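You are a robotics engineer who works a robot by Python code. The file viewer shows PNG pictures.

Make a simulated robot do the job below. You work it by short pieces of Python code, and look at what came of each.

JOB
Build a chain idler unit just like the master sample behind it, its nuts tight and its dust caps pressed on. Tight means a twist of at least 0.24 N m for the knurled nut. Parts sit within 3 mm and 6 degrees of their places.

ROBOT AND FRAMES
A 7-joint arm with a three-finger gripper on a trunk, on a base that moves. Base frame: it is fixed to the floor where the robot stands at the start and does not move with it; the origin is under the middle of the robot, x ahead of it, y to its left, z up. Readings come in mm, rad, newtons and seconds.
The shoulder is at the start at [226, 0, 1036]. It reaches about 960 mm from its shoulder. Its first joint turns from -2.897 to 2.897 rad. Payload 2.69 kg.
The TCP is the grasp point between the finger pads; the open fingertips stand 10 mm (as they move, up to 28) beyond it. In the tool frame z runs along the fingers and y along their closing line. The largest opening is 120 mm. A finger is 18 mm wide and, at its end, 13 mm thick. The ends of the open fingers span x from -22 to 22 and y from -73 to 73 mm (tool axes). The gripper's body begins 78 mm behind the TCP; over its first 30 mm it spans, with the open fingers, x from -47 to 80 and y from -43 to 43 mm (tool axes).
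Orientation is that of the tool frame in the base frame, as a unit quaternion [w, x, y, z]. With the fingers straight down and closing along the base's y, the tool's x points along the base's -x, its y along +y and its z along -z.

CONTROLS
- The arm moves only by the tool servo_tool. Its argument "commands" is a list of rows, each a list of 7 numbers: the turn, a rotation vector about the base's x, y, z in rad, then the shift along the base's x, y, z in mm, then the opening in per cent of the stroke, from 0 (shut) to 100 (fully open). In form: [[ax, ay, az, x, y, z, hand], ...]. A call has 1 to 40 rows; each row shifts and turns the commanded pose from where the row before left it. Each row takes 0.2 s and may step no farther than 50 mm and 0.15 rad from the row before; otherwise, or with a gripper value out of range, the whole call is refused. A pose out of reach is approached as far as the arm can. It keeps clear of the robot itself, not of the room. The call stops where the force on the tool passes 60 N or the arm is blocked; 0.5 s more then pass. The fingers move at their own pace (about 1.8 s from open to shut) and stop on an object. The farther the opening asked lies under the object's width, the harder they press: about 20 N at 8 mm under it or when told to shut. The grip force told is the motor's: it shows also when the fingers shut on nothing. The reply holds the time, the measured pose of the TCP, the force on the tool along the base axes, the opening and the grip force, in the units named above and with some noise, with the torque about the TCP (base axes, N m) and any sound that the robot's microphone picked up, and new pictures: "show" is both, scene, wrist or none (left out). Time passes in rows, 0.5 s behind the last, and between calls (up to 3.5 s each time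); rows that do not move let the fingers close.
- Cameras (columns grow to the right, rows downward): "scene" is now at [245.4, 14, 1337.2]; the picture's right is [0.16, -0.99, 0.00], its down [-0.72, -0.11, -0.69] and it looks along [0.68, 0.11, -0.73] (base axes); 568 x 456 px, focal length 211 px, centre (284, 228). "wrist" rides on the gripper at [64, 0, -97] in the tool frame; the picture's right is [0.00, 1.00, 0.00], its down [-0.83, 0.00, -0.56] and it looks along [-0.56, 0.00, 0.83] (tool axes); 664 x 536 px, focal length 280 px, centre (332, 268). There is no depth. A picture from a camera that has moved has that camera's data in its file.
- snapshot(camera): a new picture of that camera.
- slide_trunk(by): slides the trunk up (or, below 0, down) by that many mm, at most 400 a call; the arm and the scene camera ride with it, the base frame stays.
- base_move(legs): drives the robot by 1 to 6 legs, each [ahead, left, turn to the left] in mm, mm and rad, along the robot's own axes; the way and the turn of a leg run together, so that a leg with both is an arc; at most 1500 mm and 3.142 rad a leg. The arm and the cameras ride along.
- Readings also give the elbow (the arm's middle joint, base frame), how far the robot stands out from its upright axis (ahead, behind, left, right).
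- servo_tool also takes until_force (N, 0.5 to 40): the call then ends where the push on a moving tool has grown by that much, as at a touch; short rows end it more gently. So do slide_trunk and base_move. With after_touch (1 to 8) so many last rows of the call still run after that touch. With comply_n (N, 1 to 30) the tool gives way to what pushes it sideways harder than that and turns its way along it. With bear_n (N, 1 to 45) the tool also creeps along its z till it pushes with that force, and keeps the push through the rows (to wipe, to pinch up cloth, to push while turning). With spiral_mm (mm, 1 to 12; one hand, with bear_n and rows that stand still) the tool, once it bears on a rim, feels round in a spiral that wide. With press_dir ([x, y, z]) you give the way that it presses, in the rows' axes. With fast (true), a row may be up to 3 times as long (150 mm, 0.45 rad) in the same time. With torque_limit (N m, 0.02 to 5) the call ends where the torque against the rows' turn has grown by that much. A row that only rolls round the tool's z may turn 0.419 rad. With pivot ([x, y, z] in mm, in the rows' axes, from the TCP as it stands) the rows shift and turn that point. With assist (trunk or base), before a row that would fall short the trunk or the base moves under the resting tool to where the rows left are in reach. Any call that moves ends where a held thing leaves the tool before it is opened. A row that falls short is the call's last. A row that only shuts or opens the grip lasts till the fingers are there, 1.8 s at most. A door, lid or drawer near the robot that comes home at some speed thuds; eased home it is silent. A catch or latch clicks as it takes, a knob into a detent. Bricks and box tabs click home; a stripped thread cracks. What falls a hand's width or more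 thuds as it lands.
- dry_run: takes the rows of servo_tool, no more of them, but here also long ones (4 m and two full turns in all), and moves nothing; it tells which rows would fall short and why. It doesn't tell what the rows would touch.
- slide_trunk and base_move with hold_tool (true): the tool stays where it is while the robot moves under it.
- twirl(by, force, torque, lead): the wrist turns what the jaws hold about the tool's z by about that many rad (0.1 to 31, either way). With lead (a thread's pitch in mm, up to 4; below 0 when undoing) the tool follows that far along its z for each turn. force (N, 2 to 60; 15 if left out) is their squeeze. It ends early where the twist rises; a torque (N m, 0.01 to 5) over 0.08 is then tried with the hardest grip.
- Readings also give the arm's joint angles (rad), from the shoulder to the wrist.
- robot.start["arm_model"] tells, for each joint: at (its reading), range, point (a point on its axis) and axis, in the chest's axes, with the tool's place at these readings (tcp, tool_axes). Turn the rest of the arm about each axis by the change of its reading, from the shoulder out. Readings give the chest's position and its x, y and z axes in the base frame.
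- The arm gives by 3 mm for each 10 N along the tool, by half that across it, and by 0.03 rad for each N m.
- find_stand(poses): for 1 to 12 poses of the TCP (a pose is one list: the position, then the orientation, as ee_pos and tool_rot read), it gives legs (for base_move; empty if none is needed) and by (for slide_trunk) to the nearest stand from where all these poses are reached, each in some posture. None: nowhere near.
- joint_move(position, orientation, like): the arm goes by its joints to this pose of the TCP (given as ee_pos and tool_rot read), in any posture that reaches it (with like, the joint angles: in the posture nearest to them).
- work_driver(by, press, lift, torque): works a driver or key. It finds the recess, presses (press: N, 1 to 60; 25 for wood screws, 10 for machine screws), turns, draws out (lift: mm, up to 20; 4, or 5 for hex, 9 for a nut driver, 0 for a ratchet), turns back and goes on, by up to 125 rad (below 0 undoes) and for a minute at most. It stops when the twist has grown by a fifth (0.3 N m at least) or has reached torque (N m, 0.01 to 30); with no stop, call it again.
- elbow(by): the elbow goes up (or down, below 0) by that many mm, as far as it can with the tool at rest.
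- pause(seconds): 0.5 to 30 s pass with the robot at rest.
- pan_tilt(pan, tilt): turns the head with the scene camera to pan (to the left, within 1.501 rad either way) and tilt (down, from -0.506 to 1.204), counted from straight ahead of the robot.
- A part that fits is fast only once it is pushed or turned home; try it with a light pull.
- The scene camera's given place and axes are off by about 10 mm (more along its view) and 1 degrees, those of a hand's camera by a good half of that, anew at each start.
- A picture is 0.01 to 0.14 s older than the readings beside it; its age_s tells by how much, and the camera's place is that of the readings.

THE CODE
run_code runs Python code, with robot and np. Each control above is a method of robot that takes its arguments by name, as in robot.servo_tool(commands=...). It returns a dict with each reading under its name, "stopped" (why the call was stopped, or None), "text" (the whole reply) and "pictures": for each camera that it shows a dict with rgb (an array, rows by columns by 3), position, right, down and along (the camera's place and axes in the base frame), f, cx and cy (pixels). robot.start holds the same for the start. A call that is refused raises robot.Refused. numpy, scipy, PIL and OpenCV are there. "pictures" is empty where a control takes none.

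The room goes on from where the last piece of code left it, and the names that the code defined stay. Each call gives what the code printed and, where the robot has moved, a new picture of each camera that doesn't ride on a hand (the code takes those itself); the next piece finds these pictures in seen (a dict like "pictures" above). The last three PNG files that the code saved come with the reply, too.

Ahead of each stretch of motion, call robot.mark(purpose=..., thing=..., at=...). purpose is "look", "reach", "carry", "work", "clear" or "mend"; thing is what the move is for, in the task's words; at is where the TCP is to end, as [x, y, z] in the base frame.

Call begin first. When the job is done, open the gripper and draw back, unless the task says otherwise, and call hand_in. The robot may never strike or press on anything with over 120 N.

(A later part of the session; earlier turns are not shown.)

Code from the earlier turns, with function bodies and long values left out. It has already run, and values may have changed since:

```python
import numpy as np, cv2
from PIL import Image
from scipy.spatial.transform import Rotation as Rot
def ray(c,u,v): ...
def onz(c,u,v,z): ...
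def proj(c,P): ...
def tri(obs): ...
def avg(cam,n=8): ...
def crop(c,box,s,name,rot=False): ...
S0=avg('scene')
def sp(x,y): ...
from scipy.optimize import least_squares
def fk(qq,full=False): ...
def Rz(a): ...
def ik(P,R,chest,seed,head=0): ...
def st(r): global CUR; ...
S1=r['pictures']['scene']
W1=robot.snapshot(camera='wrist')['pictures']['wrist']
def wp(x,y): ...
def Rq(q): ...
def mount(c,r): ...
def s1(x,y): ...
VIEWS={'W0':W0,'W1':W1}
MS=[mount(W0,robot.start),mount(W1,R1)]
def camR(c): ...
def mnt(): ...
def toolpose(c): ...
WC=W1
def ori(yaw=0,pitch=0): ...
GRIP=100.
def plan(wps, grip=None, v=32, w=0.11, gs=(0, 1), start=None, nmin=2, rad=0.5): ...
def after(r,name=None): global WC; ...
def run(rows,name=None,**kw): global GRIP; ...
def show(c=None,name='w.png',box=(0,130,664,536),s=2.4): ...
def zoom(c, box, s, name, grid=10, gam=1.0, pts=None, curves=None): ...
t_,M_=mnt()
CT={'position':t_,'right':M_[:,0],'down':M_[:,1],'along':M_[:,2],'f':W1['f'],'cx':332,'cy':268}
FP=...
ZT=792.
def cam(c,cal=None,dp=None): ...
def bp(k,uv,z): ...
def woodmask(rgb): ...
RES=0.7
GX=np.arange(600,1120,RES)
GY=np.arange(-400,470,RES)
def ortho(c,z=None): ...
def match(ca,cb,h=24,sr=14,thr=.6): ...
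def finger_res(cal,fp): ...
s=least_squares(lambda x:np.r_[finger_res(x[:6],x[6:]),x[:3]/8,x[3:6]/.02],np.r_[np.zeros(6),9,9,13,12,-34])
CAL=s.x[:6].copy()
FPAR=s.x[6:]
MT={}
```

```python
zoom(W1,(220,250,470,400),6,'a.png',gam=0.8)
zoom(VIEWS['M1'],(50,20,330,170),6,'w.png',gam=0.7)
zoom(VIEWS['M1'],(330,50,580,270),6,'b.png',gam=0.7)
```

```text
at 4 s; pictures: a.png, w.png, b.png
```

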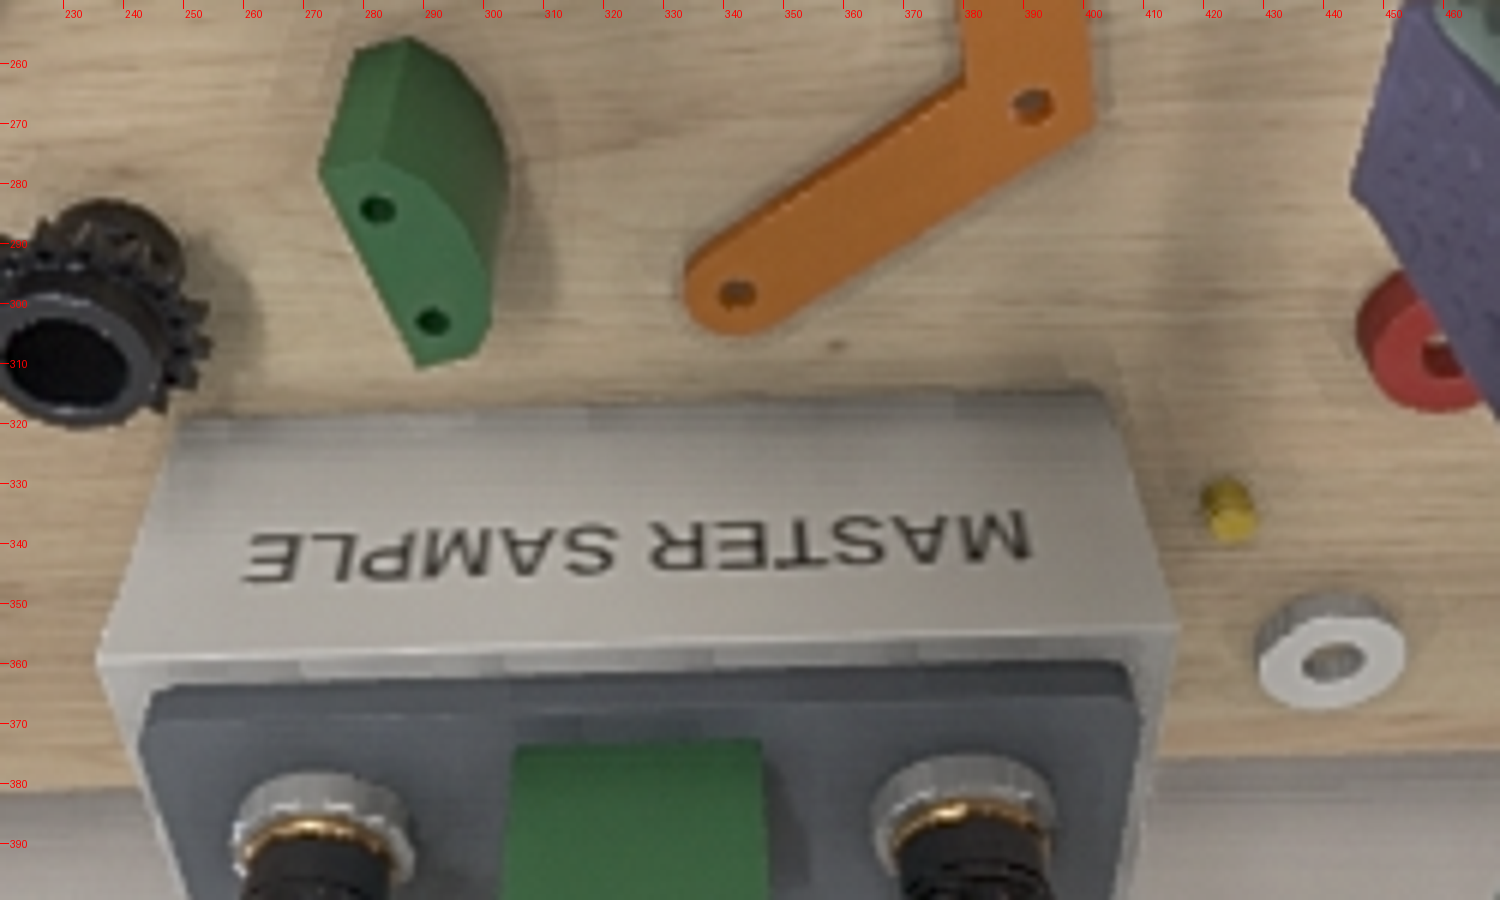

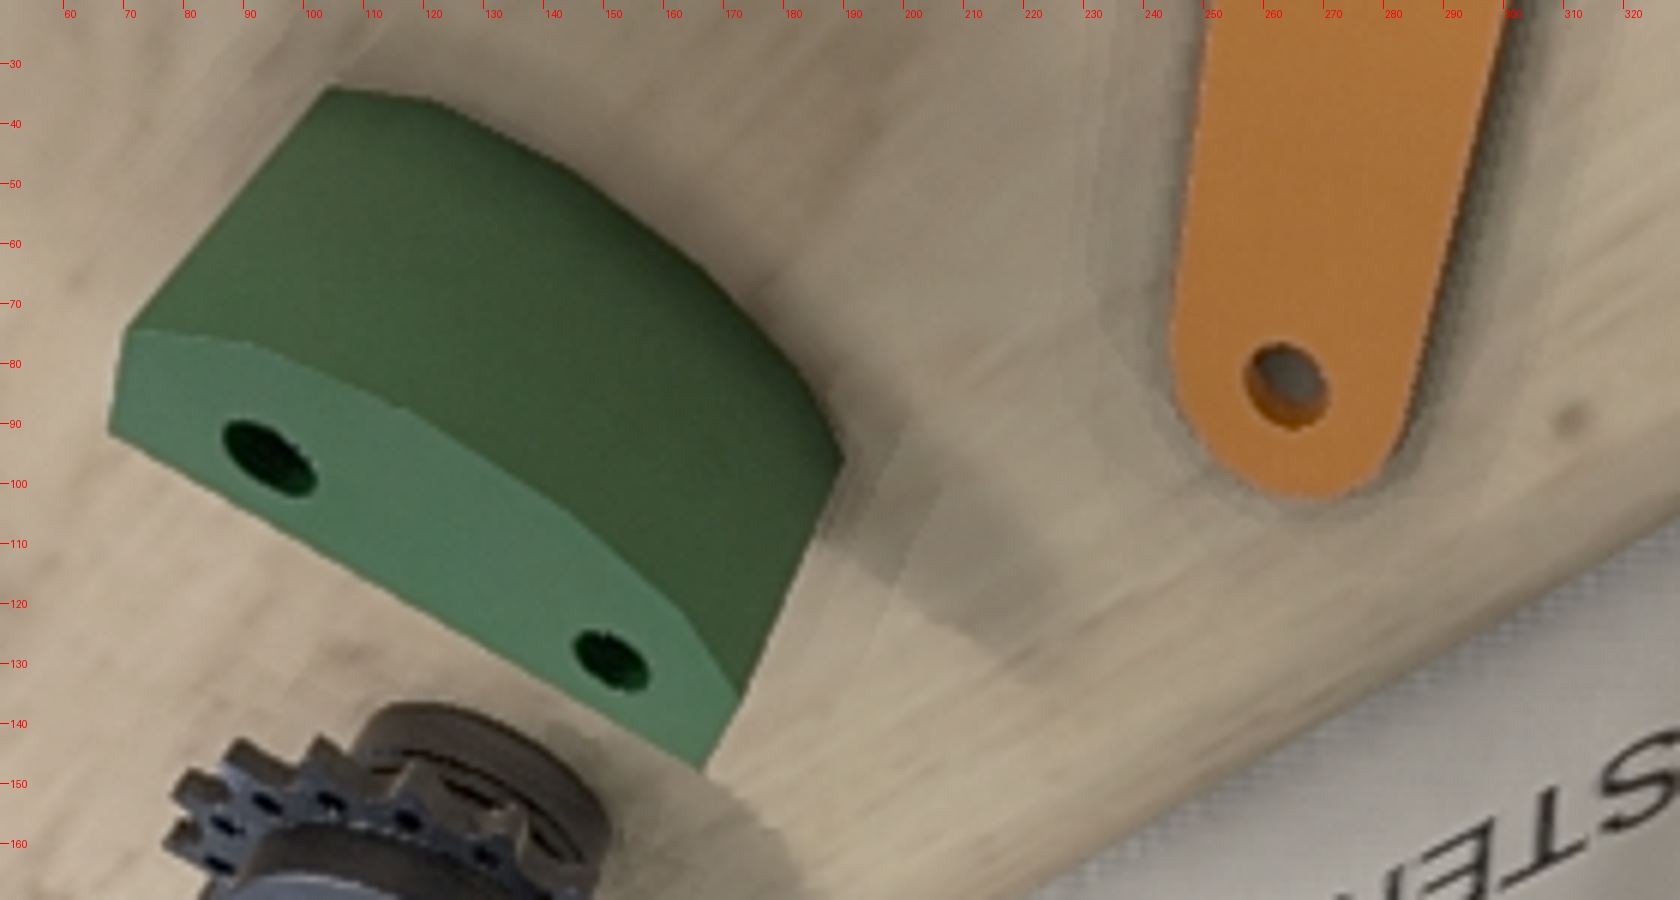

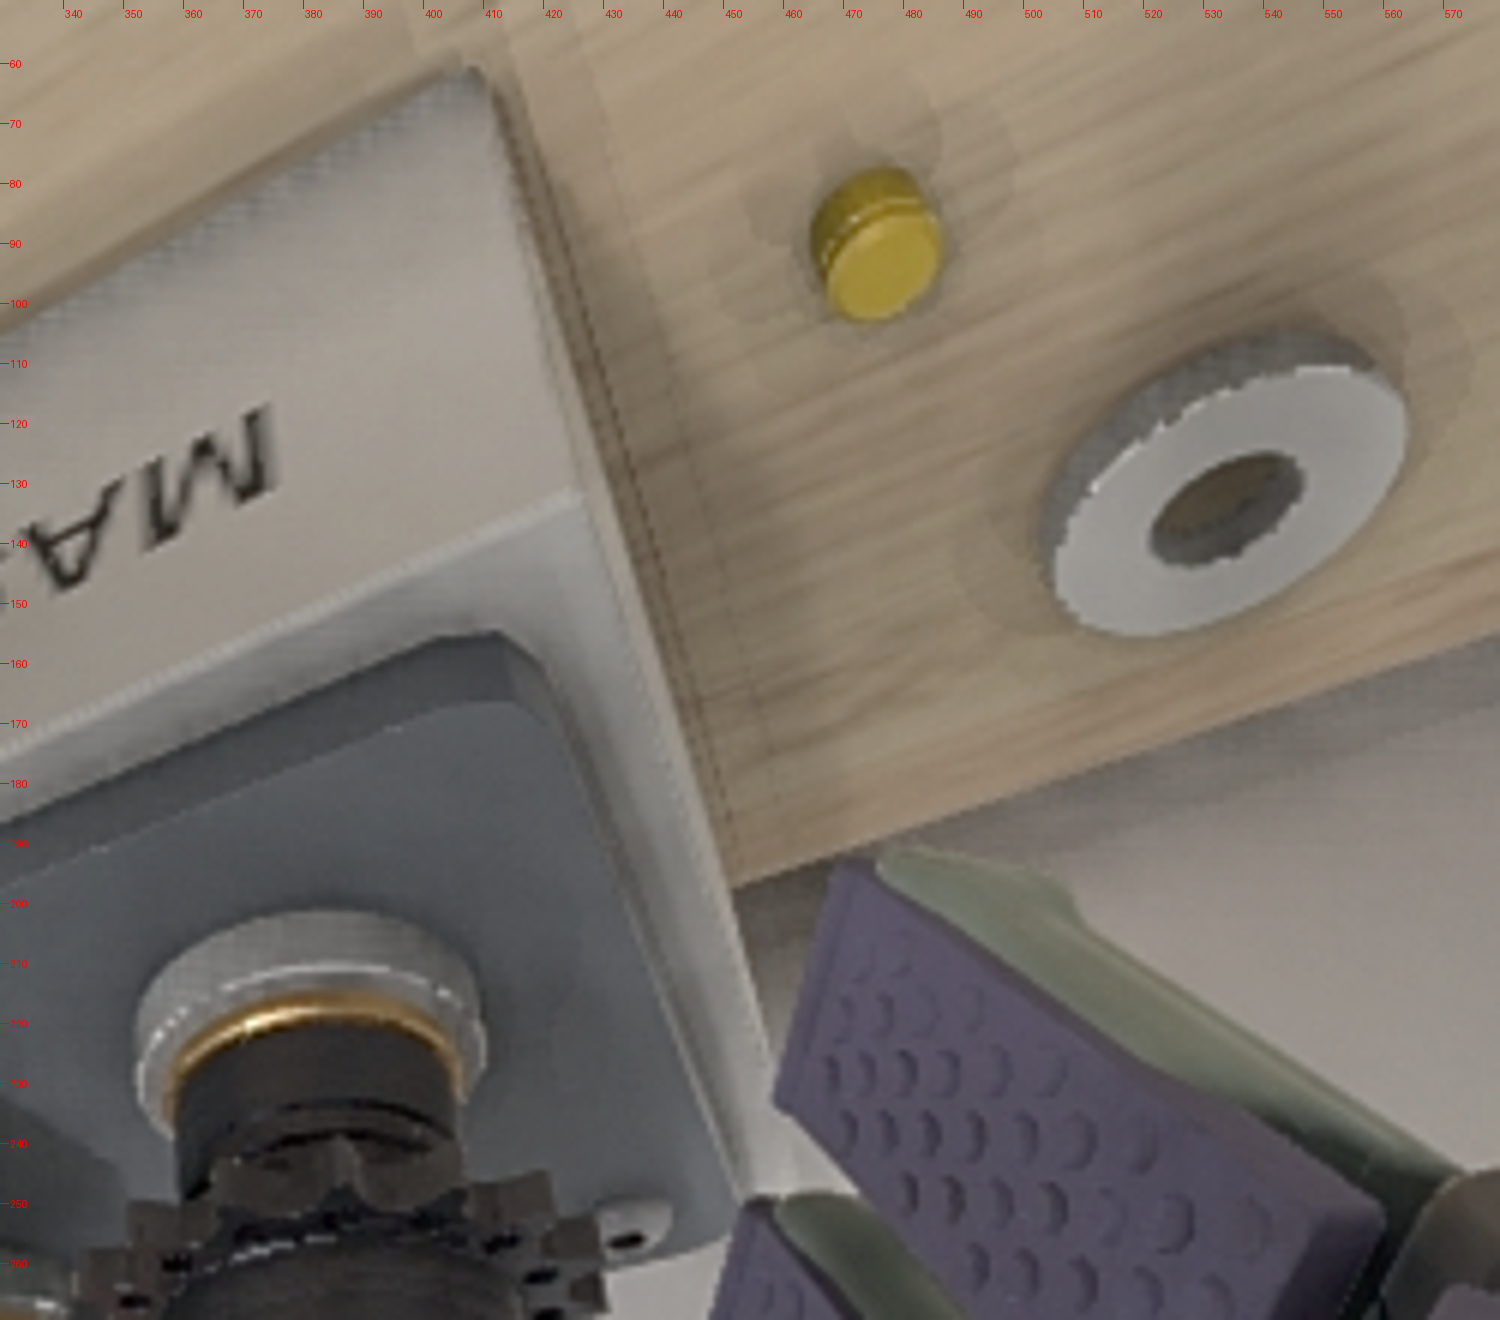

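```python
def zz(b,s,x,y): return (b[0]+x/s-.5,b[1]+y/s-.5)
A_=lambda x,y:('W1',zz((220,250),6,x,y));B_=lambda x,y:('M1',zz((50,20),6,x,y));C_=lambda x,y:('M1',zz((330,50),6,x,y))
LM={'gh1':[A_(378,209),B_(270,458)],'gh2':[A_(433,321),B_(611,661)],'gc1':[A_(319,172),B_(108,432)],'gc2':[A_(419,368),B_(703,771)],'T_gb':[A_(407,37),B_(329,87)],
'brA':[A_(738,294),B_(1286,385)],'T_knot':[A_(837,345),B_(1568,420)],'cap1':[A_(1232,520),C_(881,267)],'wash1':[A_(1333,662),C_(1226,509)],'boxFL':[A_(1175,627),C_(578,493)],'Mb':[A_(1024,511),C_(266,406)]}
def trik(obs):
    A=np.zeros((3,3));b=np.zeros(3)
    for k,uv in obs:
        o,d=ray(k,*uv);M=np.eye(3)-np.outer(d,d);A+=M;b+=M@o
    return np.linalg.solve(A,b)
EXTRA=[]
def BA(sp_=0.5,sr_=0.0012,verbose=True):
    global CAL,ZT,FPAR,LP
    names=sorted({n for ab in MT for n in ab}|{n for o in LM.values() for n,_ in o})
    def f(x,det=False):
        cal=x[:6];zt=x[6];fp=x[7:12];dp=x[12:].reshape(-1,6)
        K={n:cam(VIEWS[n],cal,dp[i]) for i,n in enumerate(names)}
        out=[finger_res(cal,fp)/0.9,cal[:3]/5,cal[3:]/.01,(dp[:,:3]/sp_).ravel(),(dp[:,3:]/sr_).ravel()];D={};LP={}
        for (a,b),m in MT.items():
            if len(m)<1: continue
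            e=proj(K[b],bp(K[a],m[:,:2],zt))-m[:,2:4];D[a,b]=e
            out.append((e/0.5/max(1,np.sqrt(len(m)/40))).ravel())
        for n,o in LM.items():
            P=trik([(K[v],uv) for v,uv in o]);LP[n]=P
            if n.startswith('T_'): out.append([(P[2]-zt)/0.7])
            e=np.array([proj(K[v],P)-uv for v,uv in o]);D[n]=e;out.append(e.ravel()/0.4)
        for g in EXTRA: out.append(np.ravel(g(cal,K,LP,zt)))
        return (D,LP) if det else np.concatenate(out)
    x0=np.r_[CAL,ZT,FPAR,np.zeros(6*len(names))]
    s=least_squares(f,x0,loss='soft_l1',x_scale=np.r_[1,1,1,.003,.003,.003,np.ones(6),np.tile([1,1,1,.003,.003,.003],len(names))])
    CAL=s.x[:6].copy();ZT=s.x[6];FPAR=s.x[7:12]
    for i,n in enumerate(names): VIEWS[n]['dp']=s.x[12+6*i:18+6*i]
    sd=np.sqrt(np.diag(np.linalg.inv(s.jac.T@s.jac)))
    print('CAL',CAL.round(4),'+-',sd[:6].round(4),'ZT',round(ZT,2),sd[6].round(2),FPAR.round(1))
    D,LP=f(s.x,True)
    if verbose:
        for n in names: print(n,VIEWS[n]['dp'].round(4))
        for n,e in D.items(): print(n,len(e),np.sqrt((e**2).mean()).round(2),LP[n].round(1) if n in LP else '')
np.set_printoptions(suppress=True,linewidth=170)
MT={('W0','W1'):MT['W0','W1']}
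BA(verbose=False)
for a,b in [('W0','W1'),('W1','M1')]:
    m=match(VIEWS[a],VIEWS[b],sr=6);MT[a,b]=m;print(a,b,len(m),np.median(m[:,4:],0) if len(m) else '',m[:,4:].std(0) if len(m) else '')
BA()
```

```text
CAL [ 4.0993  8.7305 -1.4934  0.0086  0.0019  0.0021] +- [0.3569 1.4667 2.0268 0.0021 0.0024 0.002 ] ZT 799.32 2.84 [  8.8   8.6  12.4   6.5 -40. ]
W0 W1 250 [0.03505887 0.04160011] [0.22160285 0.40349644]
W1 M1 30 [0.24779402 0.31091036] [0.3681551  1.03865643]
CAL [ 4.1383  8.3054 -1.16    0.0069  0.0016  0.0008] +- [0.2993 1.4567 2.0598 0.0015 0.0018 0.0019] ZT 799.96 3.04 [  8.8   8.6  12.5   6.9 -39.6]
M1 [ 0.076   0.0694 -0.7833 -0.0003  0.0001 -0.0012]
W0 [ 0.1406  0.5355 -0.0001  0.0005 -0.0006  0.0001]
W1 [-0.2321 -0.8753  0.7843 -0.0004  0.      0.0016]
('W0', 'W1') 250 0.19 
('W1', 'M1') 30 0.65 
gh1 2 0.03 [854.  -87.8 855.5]
gh2 2 0.04 [888.5 -77.4 855.7]
gc1 2 0.24 [ 843.6 -100.8  855.5]
gc2 2 0.14 [904.7 -82.3 855.3]
T_gb 2 0.47 [839.7 -86.7 799.7]
brA 2 0.01 [919.7   0.6 807.7]
T_knot 2 0.0 [945.   30.6 800.5]
cap1 2 0.1 [1009.6  156.5  808.9]
wash1 2 0.07 [1078.6  203.7  807.7]
boxFL 2 0.2 [963.5 111.4 887.6]
Mb 2 0.27 [962.3  78.8 849.7]
at 4 s; pictures: none, as the robot has not moved
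```

```python
kM=cam(VIEWS['M1']);k1=cam(W1)
print('table back edge',bp(kM,[zz((330,50),6,735,888),zz((330,50),6,1495,633)],ZT).round(1),bp(k1,[zz((220,250),6,10,797),zz((220,250),6,1490,748)],ZT).round(1))
# scene camera correction from wrist-measured points
def fitscene(S,obs):
    def f(x):
        k=cam(S,x);return np.r_[np.concatenate([proj(k,P)-uv for P,uv in obs])/.4,x[:3]/8,x[3:]/.02]
    s=least_squares(f,np.zeros(6));print(s.x.round(4),s.fun.round(1));return s.x
def s1(x,y): return zz((110,130),5,x,y)
P_=lambda x,y,z:bp(k1,(663.5-x/2,535.5-y/2),z)
obs=[(LP['wash1'],s1(953,350)),(LP['brA'],s1(1224,527)),(LP['cap1'],s1(1004,412)),(P_(767,806,808),s1(1418,921)),(P_(360,848,812),s1(953,891)),(P_(554,654,808),s1(1141,721)),(P_(879,749,810),s1(1553,883)),(P_(306,681,812),s1(865,710))]
for P,_ in obs: print(P.round(1))
SC=fitscene(S1,obs);ks=cam(S1,SC);ks0=cam(S0,SC)
for k,pts in [(ks0,[(157,0),(207,163)]),(ks,[(166,0),(222,199)])]:
    for uv in pts:
        o,d=ray(k,*uv);print([(o+d*(y-o[1])/d[1]).round() for y in (530,550,570)])
for n,(x,y,z) in {'bushA':(838,293,855),'bushB':(821,377,855),'bushC':(553,498,855),'sprA':(693,325,848),'wash2':(775,505,808),'blue1':(645,448,810),'cap2':(567,470,809),'nut1':(879,563,812),'red1':(928,470,812),'shL':(490,755,812),'shM':(665,708,812),'shR':(780,822,812),'tL':(440,654,913),'tM':(638,607,913),'tR':(768,722,913),'tabBL':(610,291,800)}.items(): print(n,bp(ks,s1(x,y),z).round(1))
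# heights on the master's left shaft
def m6(x,y): return (663-(215+x/6-.5),535-(150+y/6-.5))
c0=bp(kM,m6(403,985),LP['boxFL'][2]+12+4);print(c0)
```

```text
table back edge [[1144.5  122.   800. ]
 [1138.   252.   800. ]] [[1164.6 -259.6  800. ]
 [1135.6  275.   800. ]]
[1078.6  203.7  807.7]
[919.7   0.6 807.7]
[1009.6  156.5  808.9]
[664.5 -79.9 808. ]
[641.7 153.6 812. ]
[759.2  57.3 808. ]
[ 696.7 -152.4  810. ]
[738.5 218.7 812. ]
[ -2.1243  -6.2811 -12.4206  -0.0105  -0.0111  -0.0032] [-0.4 -0.3 -0.1  0.4  0.3  0.3 -0.2  0.7  0.9 -0.8  0.1  0.3  0.5 -0.5 -1.4 -0.1 -0.3 -0.8 -1.6 -0.5 -0.6 -0.2]
[array([1074.,  530., 1354.]), array([1106.,  550., 1354.]), array([1139.,  570., 1355.])]
[array([1079.,  530.,  825.]), array([1112.,  550.,  804.]), array([1144.,  570.,  784.])]
[array([1059.,  530., 1353.]), array([1093.,  550., 1353.]), array([1128.,  570., 1354.])]
[array([1059.,  530.,  784.]), array([1093.,  550.,  753.]), array([1127.,  570.,  723.])]
bushA [1075.2  295.   855. ]
bushB [975.9 288.7 855. ]
bushC [833.8 435.1 855. ]
sprA [1027.4  398.9  848. ]
wash2 [891.4 306.4 808. ]
blue1 [929.3 412.  810. ]
cap2 [899.8 460.8 809. ]
nut1 [848.7 226.4 812. ]
red1 [937.9 205.5 812. ]
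shL [675.7 422.  812. ]
shM [721.1 333.  812. ]
shR [663.1 250.8 812. ]
tL [676.1 419.6 913. ]
tM [719.7 331.4 913. ]
tR [665.  249.9 913. ]
tabBL [1119.9  506.2  800. ]
[1019.384362     60.62818261  903.6495446 ]
at 4 s; pictures: none, as the robot has not moved
```

```python
def tipz(g): return np.interp(g,[0,30,60,90,120],[26,26,24,18,8])
def grip_pts(g):
    zt=tipz(g);h=g/2;P=[]
    for s,xs in ((1,(-22,-11,0,11,22)),(-1,(-9,0,9))):
        for x in xs:
            for z in np.linspace(zt,zt-46,7):
                P+= [[x,s*h,z],[x,s*(h+13),z]]
            for a in np.linspace(0,1,5):
                y=(1-a)*(h+13)+a*30;z=(1-a)*(zt-54)+a*-85
                P+=[[x*1.15,s*(y+13),z],[x*1.15,s*(y-10),z]]
    for x in np.linspace(-47,80,9):
        for y in np.linspace(-43,43,7):
            for z in (-78,-108,-140): P.append([x,y,z])
    return np.array(P)
OB={'mL':(1019,60,30,1006),'mM':(1080,-25,30,1006),'mR':(1028,-112,30,1006),'bushA':(1075,295,17,856),'bushB':(976,289,17,856),'bushC':(834,435,17,856),'sprA':(1027,399,30,850),'sprB':(908,-178,30,850),'sprC':(780,-235,30,850),'green':(872,-84,33,856),
'shL':(676,421,8,914),'shM':(720,332,8,914),'shR':(664,250,8,914),'red1':(938,205,21,813),'red2':(680,70,21,813),'wash1':(1078.6,203.7,21,808),'wash2':(891,306,21,808),'wash3':(664.5,-80,21,808),'cap1':(1010,156,7,812),'cap2':(900,461,7,812),'cap3':(683,-15,7,812),'nut1':(849,226,15,812),'nut2':(642,154,15,812),'nut3':(667,-232,15,812),'blue1':(929,412,16,810),'blue2':(697,-152,16,810),'blue3':(768,-99,16,810)}
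def check(rows,skip=(),held=None,start=None):
    P,R=start if start is not None else toolpose(WC);P=P.copy();best={};g0=GRIP
    for i,r_ in enumerate(rows):
        for k in range(3):
            P=P+np.array(r_[3:6])/3;R=Rot.from_rotvec(np.array(r_[:3])/3).as_matrix()@R
            G=grip_pts(held[0]*2 if held else (g0+(r_[6]-g0)*(k+1)/3)*1.2)
            if held: G=np.r_[G,[[held[0]*np.cos(a),held[0]*np.sin(a),held[1]] for a in np.linspace(0,6.3,12)]]
            Q=P+G@R.T;d={}
            for n,(x,y,rr,zt) in OB.items():
                if n in skip: continue
                a=np.hypot(Q[:,0]-x,Q[:,1]-y)-rr;b=Q[:,2]-zt
                d[n]=np.min(np.where((a<0)&(b<0),np.maximum(a,b),np.hypot(np.maximum(a,0),np.maximum(b,0))))
            e=np.c_[963-Q[:,0],Q[:,1]-120,-175-Q[:,1],Q[:,2]-900];d['box']=np.min(np.where(e.max(1)<0,e.max(1),np.linalg.norm(np.maximum(e,0),axis=1)))
            d['wall']=np.min(1150-0.054*Q[:,1]-Q[:,0]);d['wallL']=np.min(530-Q[:,1]);d['table']=Q[:,2].min()-ZT
            for n,v in d.items():
                if v<best.get(n,(1e9,))[0]: best[n]=(round(float(v),1),i)
        g0=r_[6]
    print('rows',len(rows),'clear',sorted([(v,n) for n,v in best.items() if v[0]<25]),robot.dry_run(commands=rows)['text'])
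rows=plan([((955,175,965),ori(-12,10)),((1072,203,880),ori(0))],grip=60,gs=(0,.7))
check(rows)
```

```text
rows 10 clear [((17.7, 9), 'wall')] every row is in reach
at 4 s; pictures: scene
```

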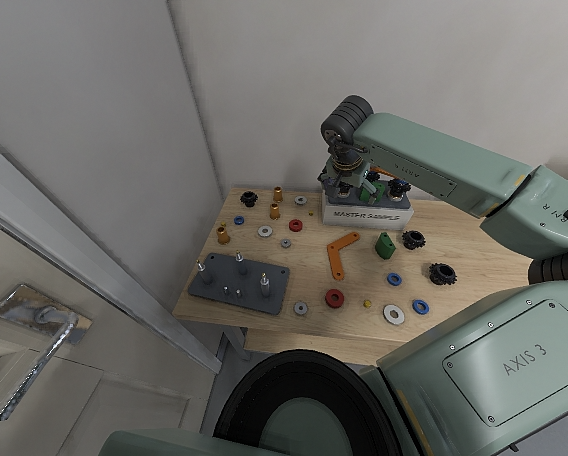

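```python
robot.mark(purpose='reach',thing='washer',at=[1078,204,827])
r=run(rows,'P1');print(r['elbow']);show()
```

```text
t 6.9 pos [1073.1, 199.7, 879.7] q [-0.001, 0.001, 1.0, 0.0] F [-0.3, 0.4, -0.3] T [0.0, 0.0, 0.0] gap 59.9 ff 0.1  
  tool [1072.86  199.35  879.41] z [-0.0022  0.0003 -1.    ] yaw -0.03 j [0.375, 1.693, -1.553, 0.92, -1.482, 1.662, -2.594]
  > joints allow a turn about the tool's z of: [5.585, -0.349]
[749.5, 44.8, 1077.6]
at 7 s; pictures: scene, w.png
```

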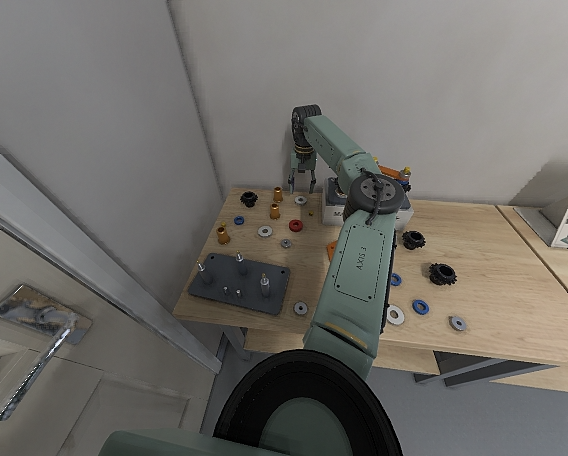

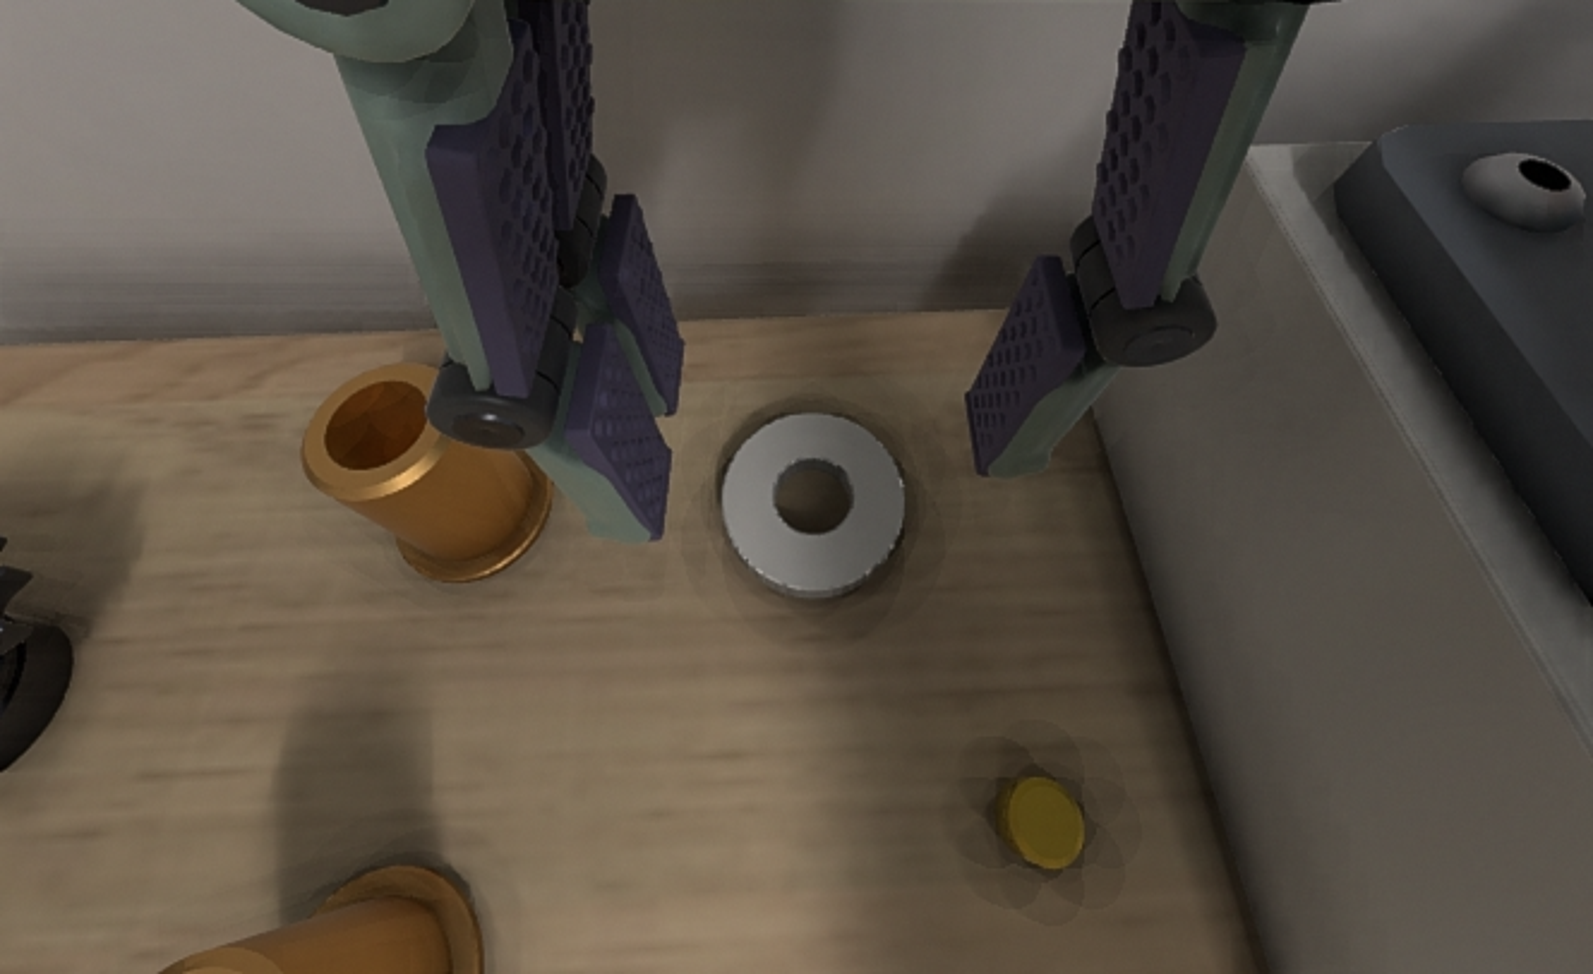

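```python
print(WC['position'])
for i in range(2):
    r=robot.pause(seconds=0.5);after(r,'P1b');print(WC['position'],WC['along'],WC['right'])
print([m[0].round(2) for m in MS])
def edges(c,k,C,rad,ang=None,sr=3.,n=72,pol=0,gam=1):
    img=cv2.GaussianBlur(c['rgb'].astype(np.float32),(0,0),0.6)
    a=np.linspace(0,2*np.pi,n,endpoint=False) if ang is None else np.radians(np.linspace(ang[0],ang[1],n))
    ring=lambda r_,a:np.array(C)+np.c_[r_*np.cos(a),r_*np.sin(a),0*a]
    p=proj(k,ring(rad,a));t=proj(k,ring(rad,a+.01))-p;nn=np.c_[t[:,1],-t[:,0]];nn/=np.linalg.norm(nn,axis=1)[:,None]
    nn*=np.sign(((proj(k,ring(rad*1.05,a))-p)*nn).sum(1))[:,None]
    s=np.arange(-sr-.5,sr+.51,.25);q=(p[:,None]+nn[:,None]*s[None,:,None]).astype(np.float32)
    from scipy.ndimage import map_coordinates
    v=np.stack([map_coordinates(img[...,ch],[q[...,1],q[...,0]],order=3,mode='nearest') for ch in range(3)],-1)
    dv=v[:,4:]-v[:,:-4];g=np.linalg.norm(dv,axis=2) if pol==0 else np.maximum(0,pol*dv.mean(2));ss=s[2:-2]
    out=[]
    for i in range(len(a)):
        j=np.argmax(g[i]*np.exp(-.5*(ss/sr/1.2)**2))
        while 0<j<len(ss)-1 and max(g[i,j-1],g[i,j+1])>g[i,j]: j+=1 if g[i,j+1]>g[i,j-1] else -1
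        if j<1 or j>len(ss)-2 or g[i,j]<3: continue
        d=.5*(g[i,j-1]-g[i,j+1])/(g[i,j-1]-2*g[i,j]+g[i,j+1]-1e-9)
        out.append(p[i]+nn[i]*(ss[j]+d*.25))
    return np.array(out).reshape(-1,2)
def circ_res(k,uv,C,rad):
    P=bp(k,uv,C[2]);d=P[:,:2]-np.array(C[:2]);L=np.linalg.norm(d,axis=1);Q=np.c_[np.array(C[:2])+d/L[:,None]*rad,P[:,2]]
    t=np.c_[-d[:,1],d[:,0],0*L]/L[:,None];p=proj(k,Q);tt=proj(k,Q+.1*t)-p;tt/=np.linalg.norm(tt,axis=1)[:,None]
    return (uv-p)[:,0]*tt[:,1]-(uv-p)[:,1]*tt[:,0]
def fitc(cs,C,rad,free='xyr',ang=None,pol=0,srs=(5,2.5,1.5),ks=None,pr=True):
    cs=cs if isinstance(cs,list) else [cs];ks=ks or [cam(c) for c in cs];x=np.r_[C,rad].astype(float);ix=['xyzr'.index(f) for f in free]
    for sr in srs:
        E=[edges(c,k,x[:3],x[3],ang,sr,pol=pol) for c,k in zip(cs,ks)]
        def f(y):
            x[ix]=y;return np.concatenate([circ_res(k,e,x[:3],x[3]) for k,e in zip(ks,E) if len(e)])
        s=least_squares(f,x[ix],loss='cauchy',f_scale=.4);x[ix]=s.x
    if pr: print('circle',x.round(2),'n',len(s.fun),'mad',np.median(abs(s.fun)).round(2))
    return x,E
def ringpts(k,C,rad): 
    a=np.linspace(0,2*np.pi,60);return proj(k,np.array(C[:3])+np.c_[rad*np.cos(a),rad*np.sin(a),0*a])
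def sw(x,y,box=(0,130),s=2.4): return (663-(box[0]+x/s-.5),535-(box[1]+y/s-.5))
k=cam(VIEWS['P1']);c0=bp(k,sw(813,497),808);print(c0)
fitc(VIEWS['P1'],c0,8.3);fitc(VIEWS['P1'],c0,20)
fitc([VIEWS['P1'],VIEWS['M1']],c0,8.3,'xyzr')
```

```text
[1009.7  200.   975.2]
t 7.4 pos [1072.4, 200.7, 879.9] q [0.0, 0.0, 1.0, 0.001] F [0.4, -0.5, 0.1] T [-0.01, 0.03, -0.01] gap 60.4 ff 0.0  
  tool [1073.31  200.77  880.03] z [ 0.0014  0.0021 -1.    ] yaw -0.04 j [0.379, 1.693, -1.552, 0.927, -1.484, 1.66, -2.588]
  > mean force: [0.01, -0.05, -0.35]
[1010.   201.3  975.6] [ 0.5571  0.003  -0.8305] [-0.0031  1.      0.0015]
t 7.9 pos [1072.4, 200.7, 880.0] q [0.0, 0.0, 1.0, 0.001] F [-0.2, -0.2, -0.2] T [-0.01, -0.04, -0.03] gap 60.4 ff 0.1  
  tool [1073.17  200.84  880.03] z [ 0.0013  0.0021 -1.    ] yaw -0.04 j [0.379, 1.693, -1.552, 0.927, -1.484, 1.66, -2.587]
  > mean force: [-0.08, 0.37, 0.1]
[1010.   201.4  975.6] [ 0.5572  0.0029 -0.8304] [-0.003   1.      0.0015]
[array([ 63.01,  -0.8 , -95.13]), array([ 64.31,   1.27, -95.63]), array([ 62.59,   1.95, -96.47]), array([ 63.59,   0.17, -95.37]), array([ 62.4 ,   0.79, -95.7 ]), array([ 62.4 ,   0.89, -95.6 ])]
[1076.65179417  200.36771148  808.        ]
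circle [1077.06  200.21  808.     10.45] n 72 mad 0.15
circle [1077.    200.18  808.     24.13] n 72 mad 0.14
circle [1075.62  200.36  812.01   10.21] n 112 mad 0.22
at 8 s; pictures: scene
```

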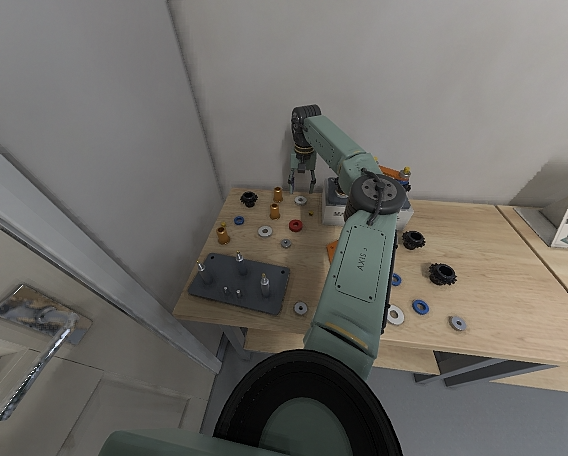

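```python
c=VIEWS['P1b'];k=cam(c)
xw,_=fitc(c,c0,10.3);print(proj(k,xw[:3]))
xc,_=fitc(c,bp(k,sw(1046,823),812),7);print(proj(k,xc[:3]))
zoom(c,(200,165,450,335),6,'w.png',gam=0.6)
```

```text
circle [1077.95  201.89  808.     10.43] n 72 mad 0.18
[324.5598711  198.52797691]
circle [1008.28  155.11  812.      7.54] n 72 mad 0.12
[227.1112108   62.74770037]
at 8 s; pictures: w.png
```

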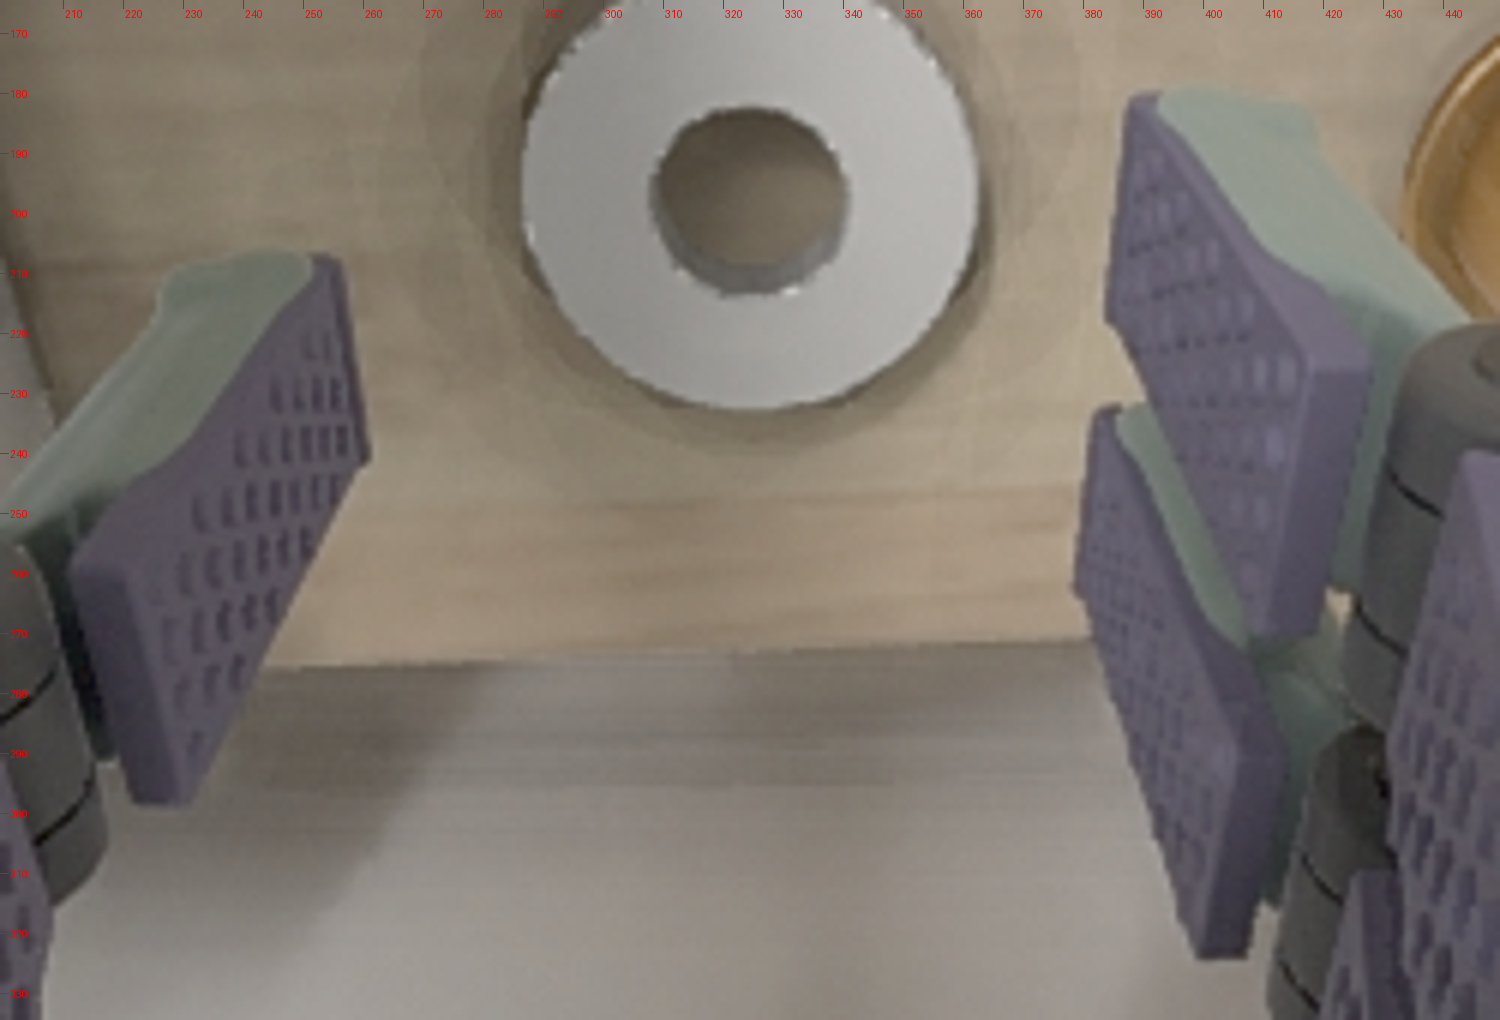

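```python
F60=np.array([zz((200,165),6,*p) for p in [(1129,94),(1105,322),(1308,366),(1093,409),(1073,592),(1243,750),(1197,957),(341,257),(371,461),(125,570),(186,802)]])
F120=np.array([[u,v] for _,u,v,_ in FP])
def toolcam(cal=None):
    t_,M_=mnt();return cam({'position':t_,'right':M_[:,0],'down':M_[:,1],'along':M_[:,2],'f':W1['f'],'cx':332,'cy':268},cal)
def fmodel(fp,g,dz):
    w,wb,a,zt,zb=fp;h=g/2;zt=zt+dz;zb=zb+dz
    return np.array([[a+w,h,zt],[a-w,h,zt],[a+wb,h,zb],[-a+w,h,zt],[-a-w,h,zt],[-a+wb,h,zb],[-a-wb,h,zb],[w,-h,zt],[-w,-h,zt],[wb,-h,zb],[-wb,-h,zb]])
def finger_res(cal,fp):
    global DZ60
    k=toolcam(cal);out=[(proj(k,fmodel(fp,120,0))-F120).ravel()]
    e=lambda dz:(proj(k,fmodel(fp,60.2,dz))-F60).ravel()
    dz=16.
    for _ in range(2):
        e0=e(dz);J=e(dz+1)-e0;dz-=e0@J/(J@J)
    DZ60=dz
    return np.r_[out[0],e(dz)]
LM['wash1'].append(('P1b',tuple(proj(k,xw[:3]))));LM['cap1'].append(('P1b',tuple(proj(k,xc[:3]))))
BA(sp_=0.7,sr_=0.002,verbose=False)
for a,b in [('W1','M1'),('M1','P1b')]:
    m=match(VIEWS[a],VIEWS[b],sr=6);MT[a,b]=m;print(a,b,len(m),np.median(m[:,4:],0) if len(m) else '',m[:,4:].std(0) if len(m) else '')
BA(sp_=0.7,sr_=0.002);print(DZ60,finger_res(CAL,FPAR).round(1))
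fitc([c,VIEWS['M1']],LP['wash1'],10.3,'xyzr');fitc([c],LP['wash1'],24,'xyr')
```

```text
CAL [ 4.1094  8.0655 -0.6115  0.0083  0.0018  0.0015] +- [0.2948 1.1867 1.7287 0.0019 0.002  0.0016] ZT 799.98 2.48 [  8.8   8.5  12.4   7.2 -38.8]
W1 M1 31 [-0.01499243  0.06594309] [0.23144275 0.69568275]
M1 P1b 11 [0.78551343 0.60014959] [0.07708181 0.31713304]
CAL [ 4.0701  7.8248 -0.2706  0.0083  0.0021  0.0017] +- [0.2791 1.0977 1.6034 0.0019 0.0019 0.0015] ZT 799.44 2.04 [  8.8   8.5  12.4   7.6 -38.4]
M1 [-0.0482 -0.0538 -0.4462 -0.0013  0.0004 -0.0023]
P1b [-0.0845  0.2506 -0.2918  0.0006  0.0003  0.0001]
W0 [ 0.2382  0.5221  0.0539  0.0002 -0.002  -0.0001]
W1 [-0.0943 -1.1704  1.1083 -0.0006 -0.001   0.0012]
('W0', 'W1') 250 0.19 
('W1', 'M1') 31 0.63 
('M1', 'P1b') 11 0.35 
gh1 2 0.01 [853.9 -88.1 854.9]
gh2 2 0.03 [888.4 -77.7 855.1]
gc1 2 0.26 [ 843.5 -101.   854.9]
gc2 2 0.16 [904.6 -82.7 854.7]
T_gb 2 0.46 [839.5 -87.  799.2]
brA 2 0.01 [919.6   0.3 807.1]
T_knot 2 0.0 [945.   30.2 800. ]
cap1 3 0.21 [1008.1  155.4  810.1]
wash1 3 0.1 [1077.   202.4  808.6]
boxFL 2 0.18 [963.6 110.9 887. ]
Mb 2 0.28 [962.3  78.3 849.1]
15.677458153040687 [ 2.2 -0.6  1.4 -0.6 -1.6  0.5  2.2 -1.7  1.7 -0.8  0.1  1.8 -0.9  0.4 -0.9 -0.9 -1.8 -0.7  0.3 -1.1  0.6  1.5  0.6  0.5  0.3 -0.1 -3.2  0.2  0.7 -0.7  0.5 -0.7 -4.2
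  1.3 -2.8  1.8 -1.2 -0.  -1.  -0.3  3.   0.8  2.7  2.4]
circle [1076.73  202.29  809.32   10.28] n 144 mad 0.19
circle [1076.87  202.29  808.65   23.86] n 72 mad 0.13
at 8 s; pictures: none, as the robot has not moved
```

```python
def fmodel(fp,g,dz):
    w,wb,a,zt,zb=fp;h=g/2-0.3;zt=zt+dz;zb=zb+dz;hb=h+1.3
    return np.array([[a+w,h,zt],[a-w,h,zt],[a+wb,hb,zb],[-a+w,h,zt],[-a-w,h,zt],[-a+wb,hb,zb],[-a-wb,hb,zb],[w,-h,zt],[-w,-h,zt],[wb,-hb,zb],[-wb,-hb,zb]])
BA(sp_=0.7,sr_=0.002,verbose=False);print(DZ60,finger_res(CAL,FPAR).round(1))
xw,_=fitc([c,VIEWS['M1']],LP['wash1'],10.3,'xyzr')
def still(n=2,g=None): return [[0,0,0,0,0,0,float(GRIP if g is None else g/1.2)] for _ in range(n)]
def hold(rows,n=2): return rows+[[0,0,0,0,0,0,rows[-1][6]] for _ in range(n)]
zg=ZT+1.8+FPAR[3]+DZ60+1.4;print(zg)
rows=plan([((xw[0],xw[1],zg),ori(0))],v=20)
check(rows,skip=['wash1'])
r=run(hold(rows,1)+still(1,36)+still(2,36),'G1');show()
```

```text
CAL [ 4.1016  7.1637 -0.379   0.0064  0.0017  0.0012] +- [0.2565 1.1094 1.625  0.0016 0.0018 0.0013] ZT 799.08 2.05 [  8.8   8.5  12.6   8.  -37.3]
15.875833298128564 [ 1.1 -0.2  0.4 -0.2 -0.6  0.1  1.1 -0.8  0.6 -0.1  0.9  1.4  0.1 -0.7  0.4 -0.4 -0.5 -0.2 -0.1 -1.7 -0.1  0.2 -0.2  0.6 -0.5 -0.  -1.  -0.2 -0.1 -0.2 -0.2 -0.2 -2.3
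  0.9 -1.1  0.7 -0.2  0.3 -0.   0.   1.4  0.3  1.1  1.2]
circle [1076.59  202.37  809.01   10.3 ] n 144 mad 0.18
826.1732042643816
rows 5 clear [((3.1, 4), 'table'), ((13.2, 4), 'wall'), ((19.7, 4), 'bushA')] every row is in reach
t 10.2 pos [1076.4, 202.7, 828.5] q [0.0, 0.0, 1.0, 0.001] F [0.1, 0.2, 5.4] T [-0.01, 0.04, -0.03] gap 46.1 ff 18.0  
  tool [1076.13  202.56  828.51] z [ 0.0021  0.0007 -1.    ] yaw -0.07 j [0.374, 1.625, -1.588, 0.927, -1.517, 1.59, -2.588]
  > mean force: [0.02, 0.2, 4.12]
  > joints allow a turn about the tool's z of: [5.585, -0.349]
at 10 s; pictures: scene, w.png
```

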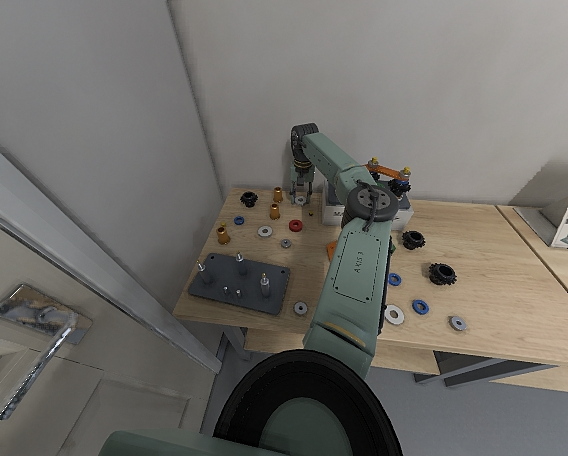

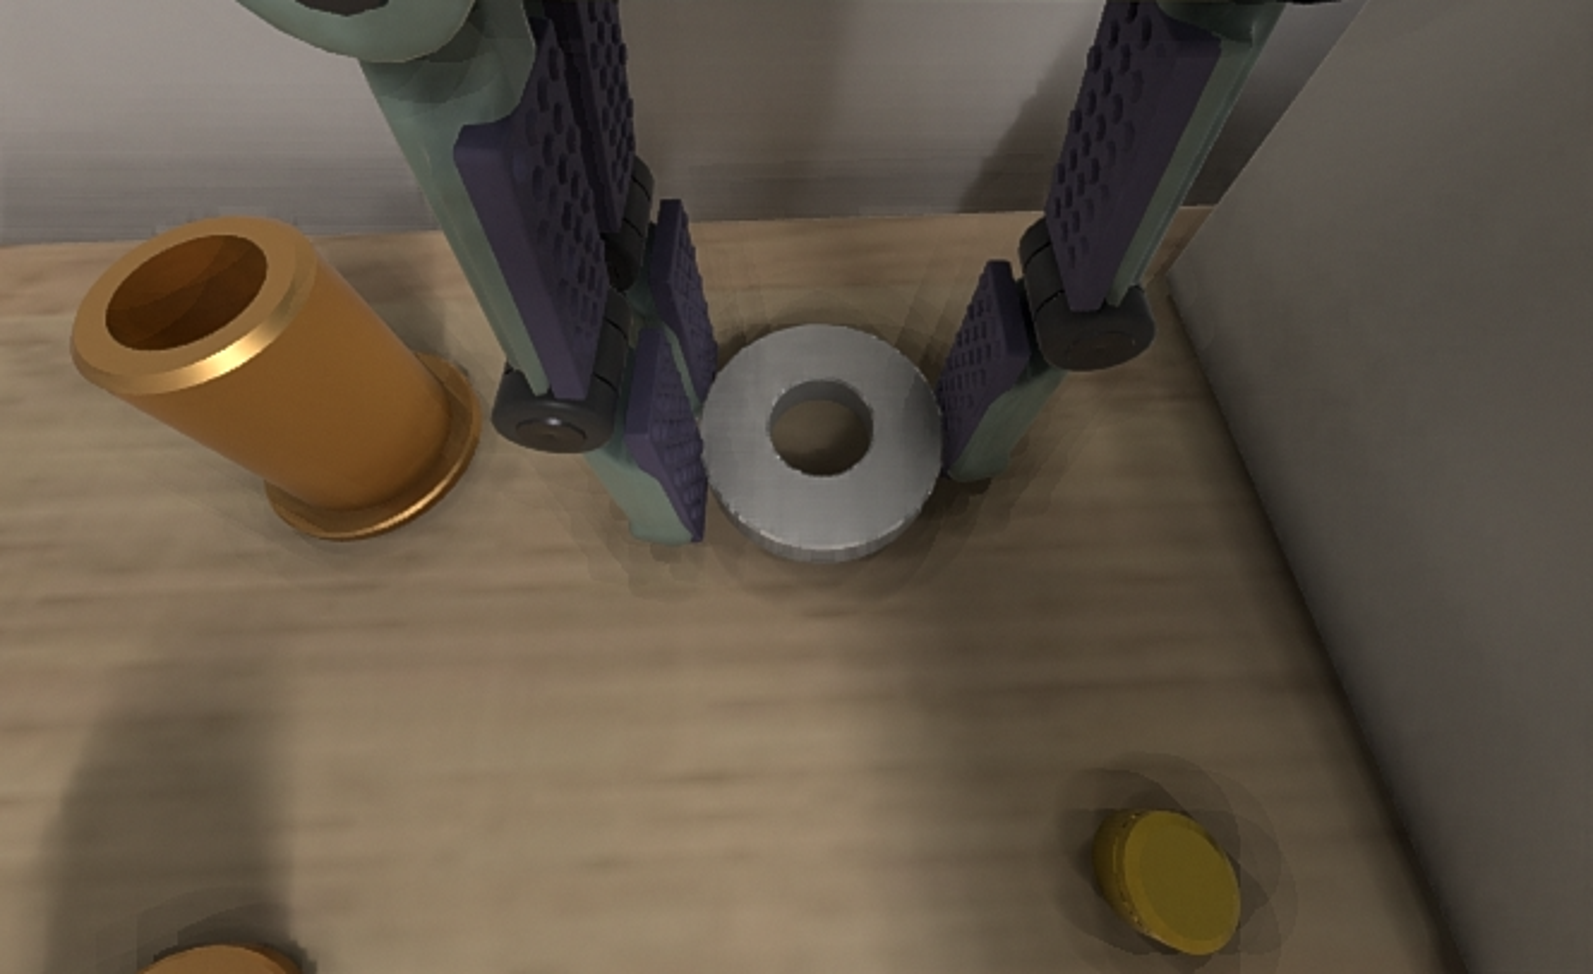

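```python
G1=VIEWS['G1'];k=cam(G1)
xg,_=fitc(G1,bp(k,sw(820,428),809),10.3);fitc(G1,xg[:3],24)
del OB['wash1']
rows=plan([((1066,205,875),None),((930,260,965),None),((712,332,990),ori(0))])
check(rows,held=(24,28))
robot.mark(purpose='carry',thing='washer',at=[720,332,842])
r=run(hold(rows),'H1');show()
```

```text
circle [1075.42  202.98  809.     10.24] n 71 mad 0.14
circle [1075.47  202.86  809.     23.87] n 68 mad 0.12
rows 16 clear [((5.9, 0), 'table'), ((14.3, 0), 'wall')] every row is in reach
t 13.9 pos [712.6, 331.6, 985.3] q [-0.002, 0.0, 1.0, -0.002] F [0.3, 0.5, -0.2] T [-0.01, -0.01, 0.0] gap 46.1 ff 18.1  
  tool [713.01 332.28 986.  ] z [-0.0029 -0.0022 -1.    ] yaw 0.07 j [0.618, 1.918, -1.21, 2.14, -1.08, 1.67, -1.531]
  > mean force: [-0.49, -0.37, -0.53]
  > joints allow a turn about the tool's z of: [4.538, -1.571]
at 14 s; pictures: scene, w.png
```

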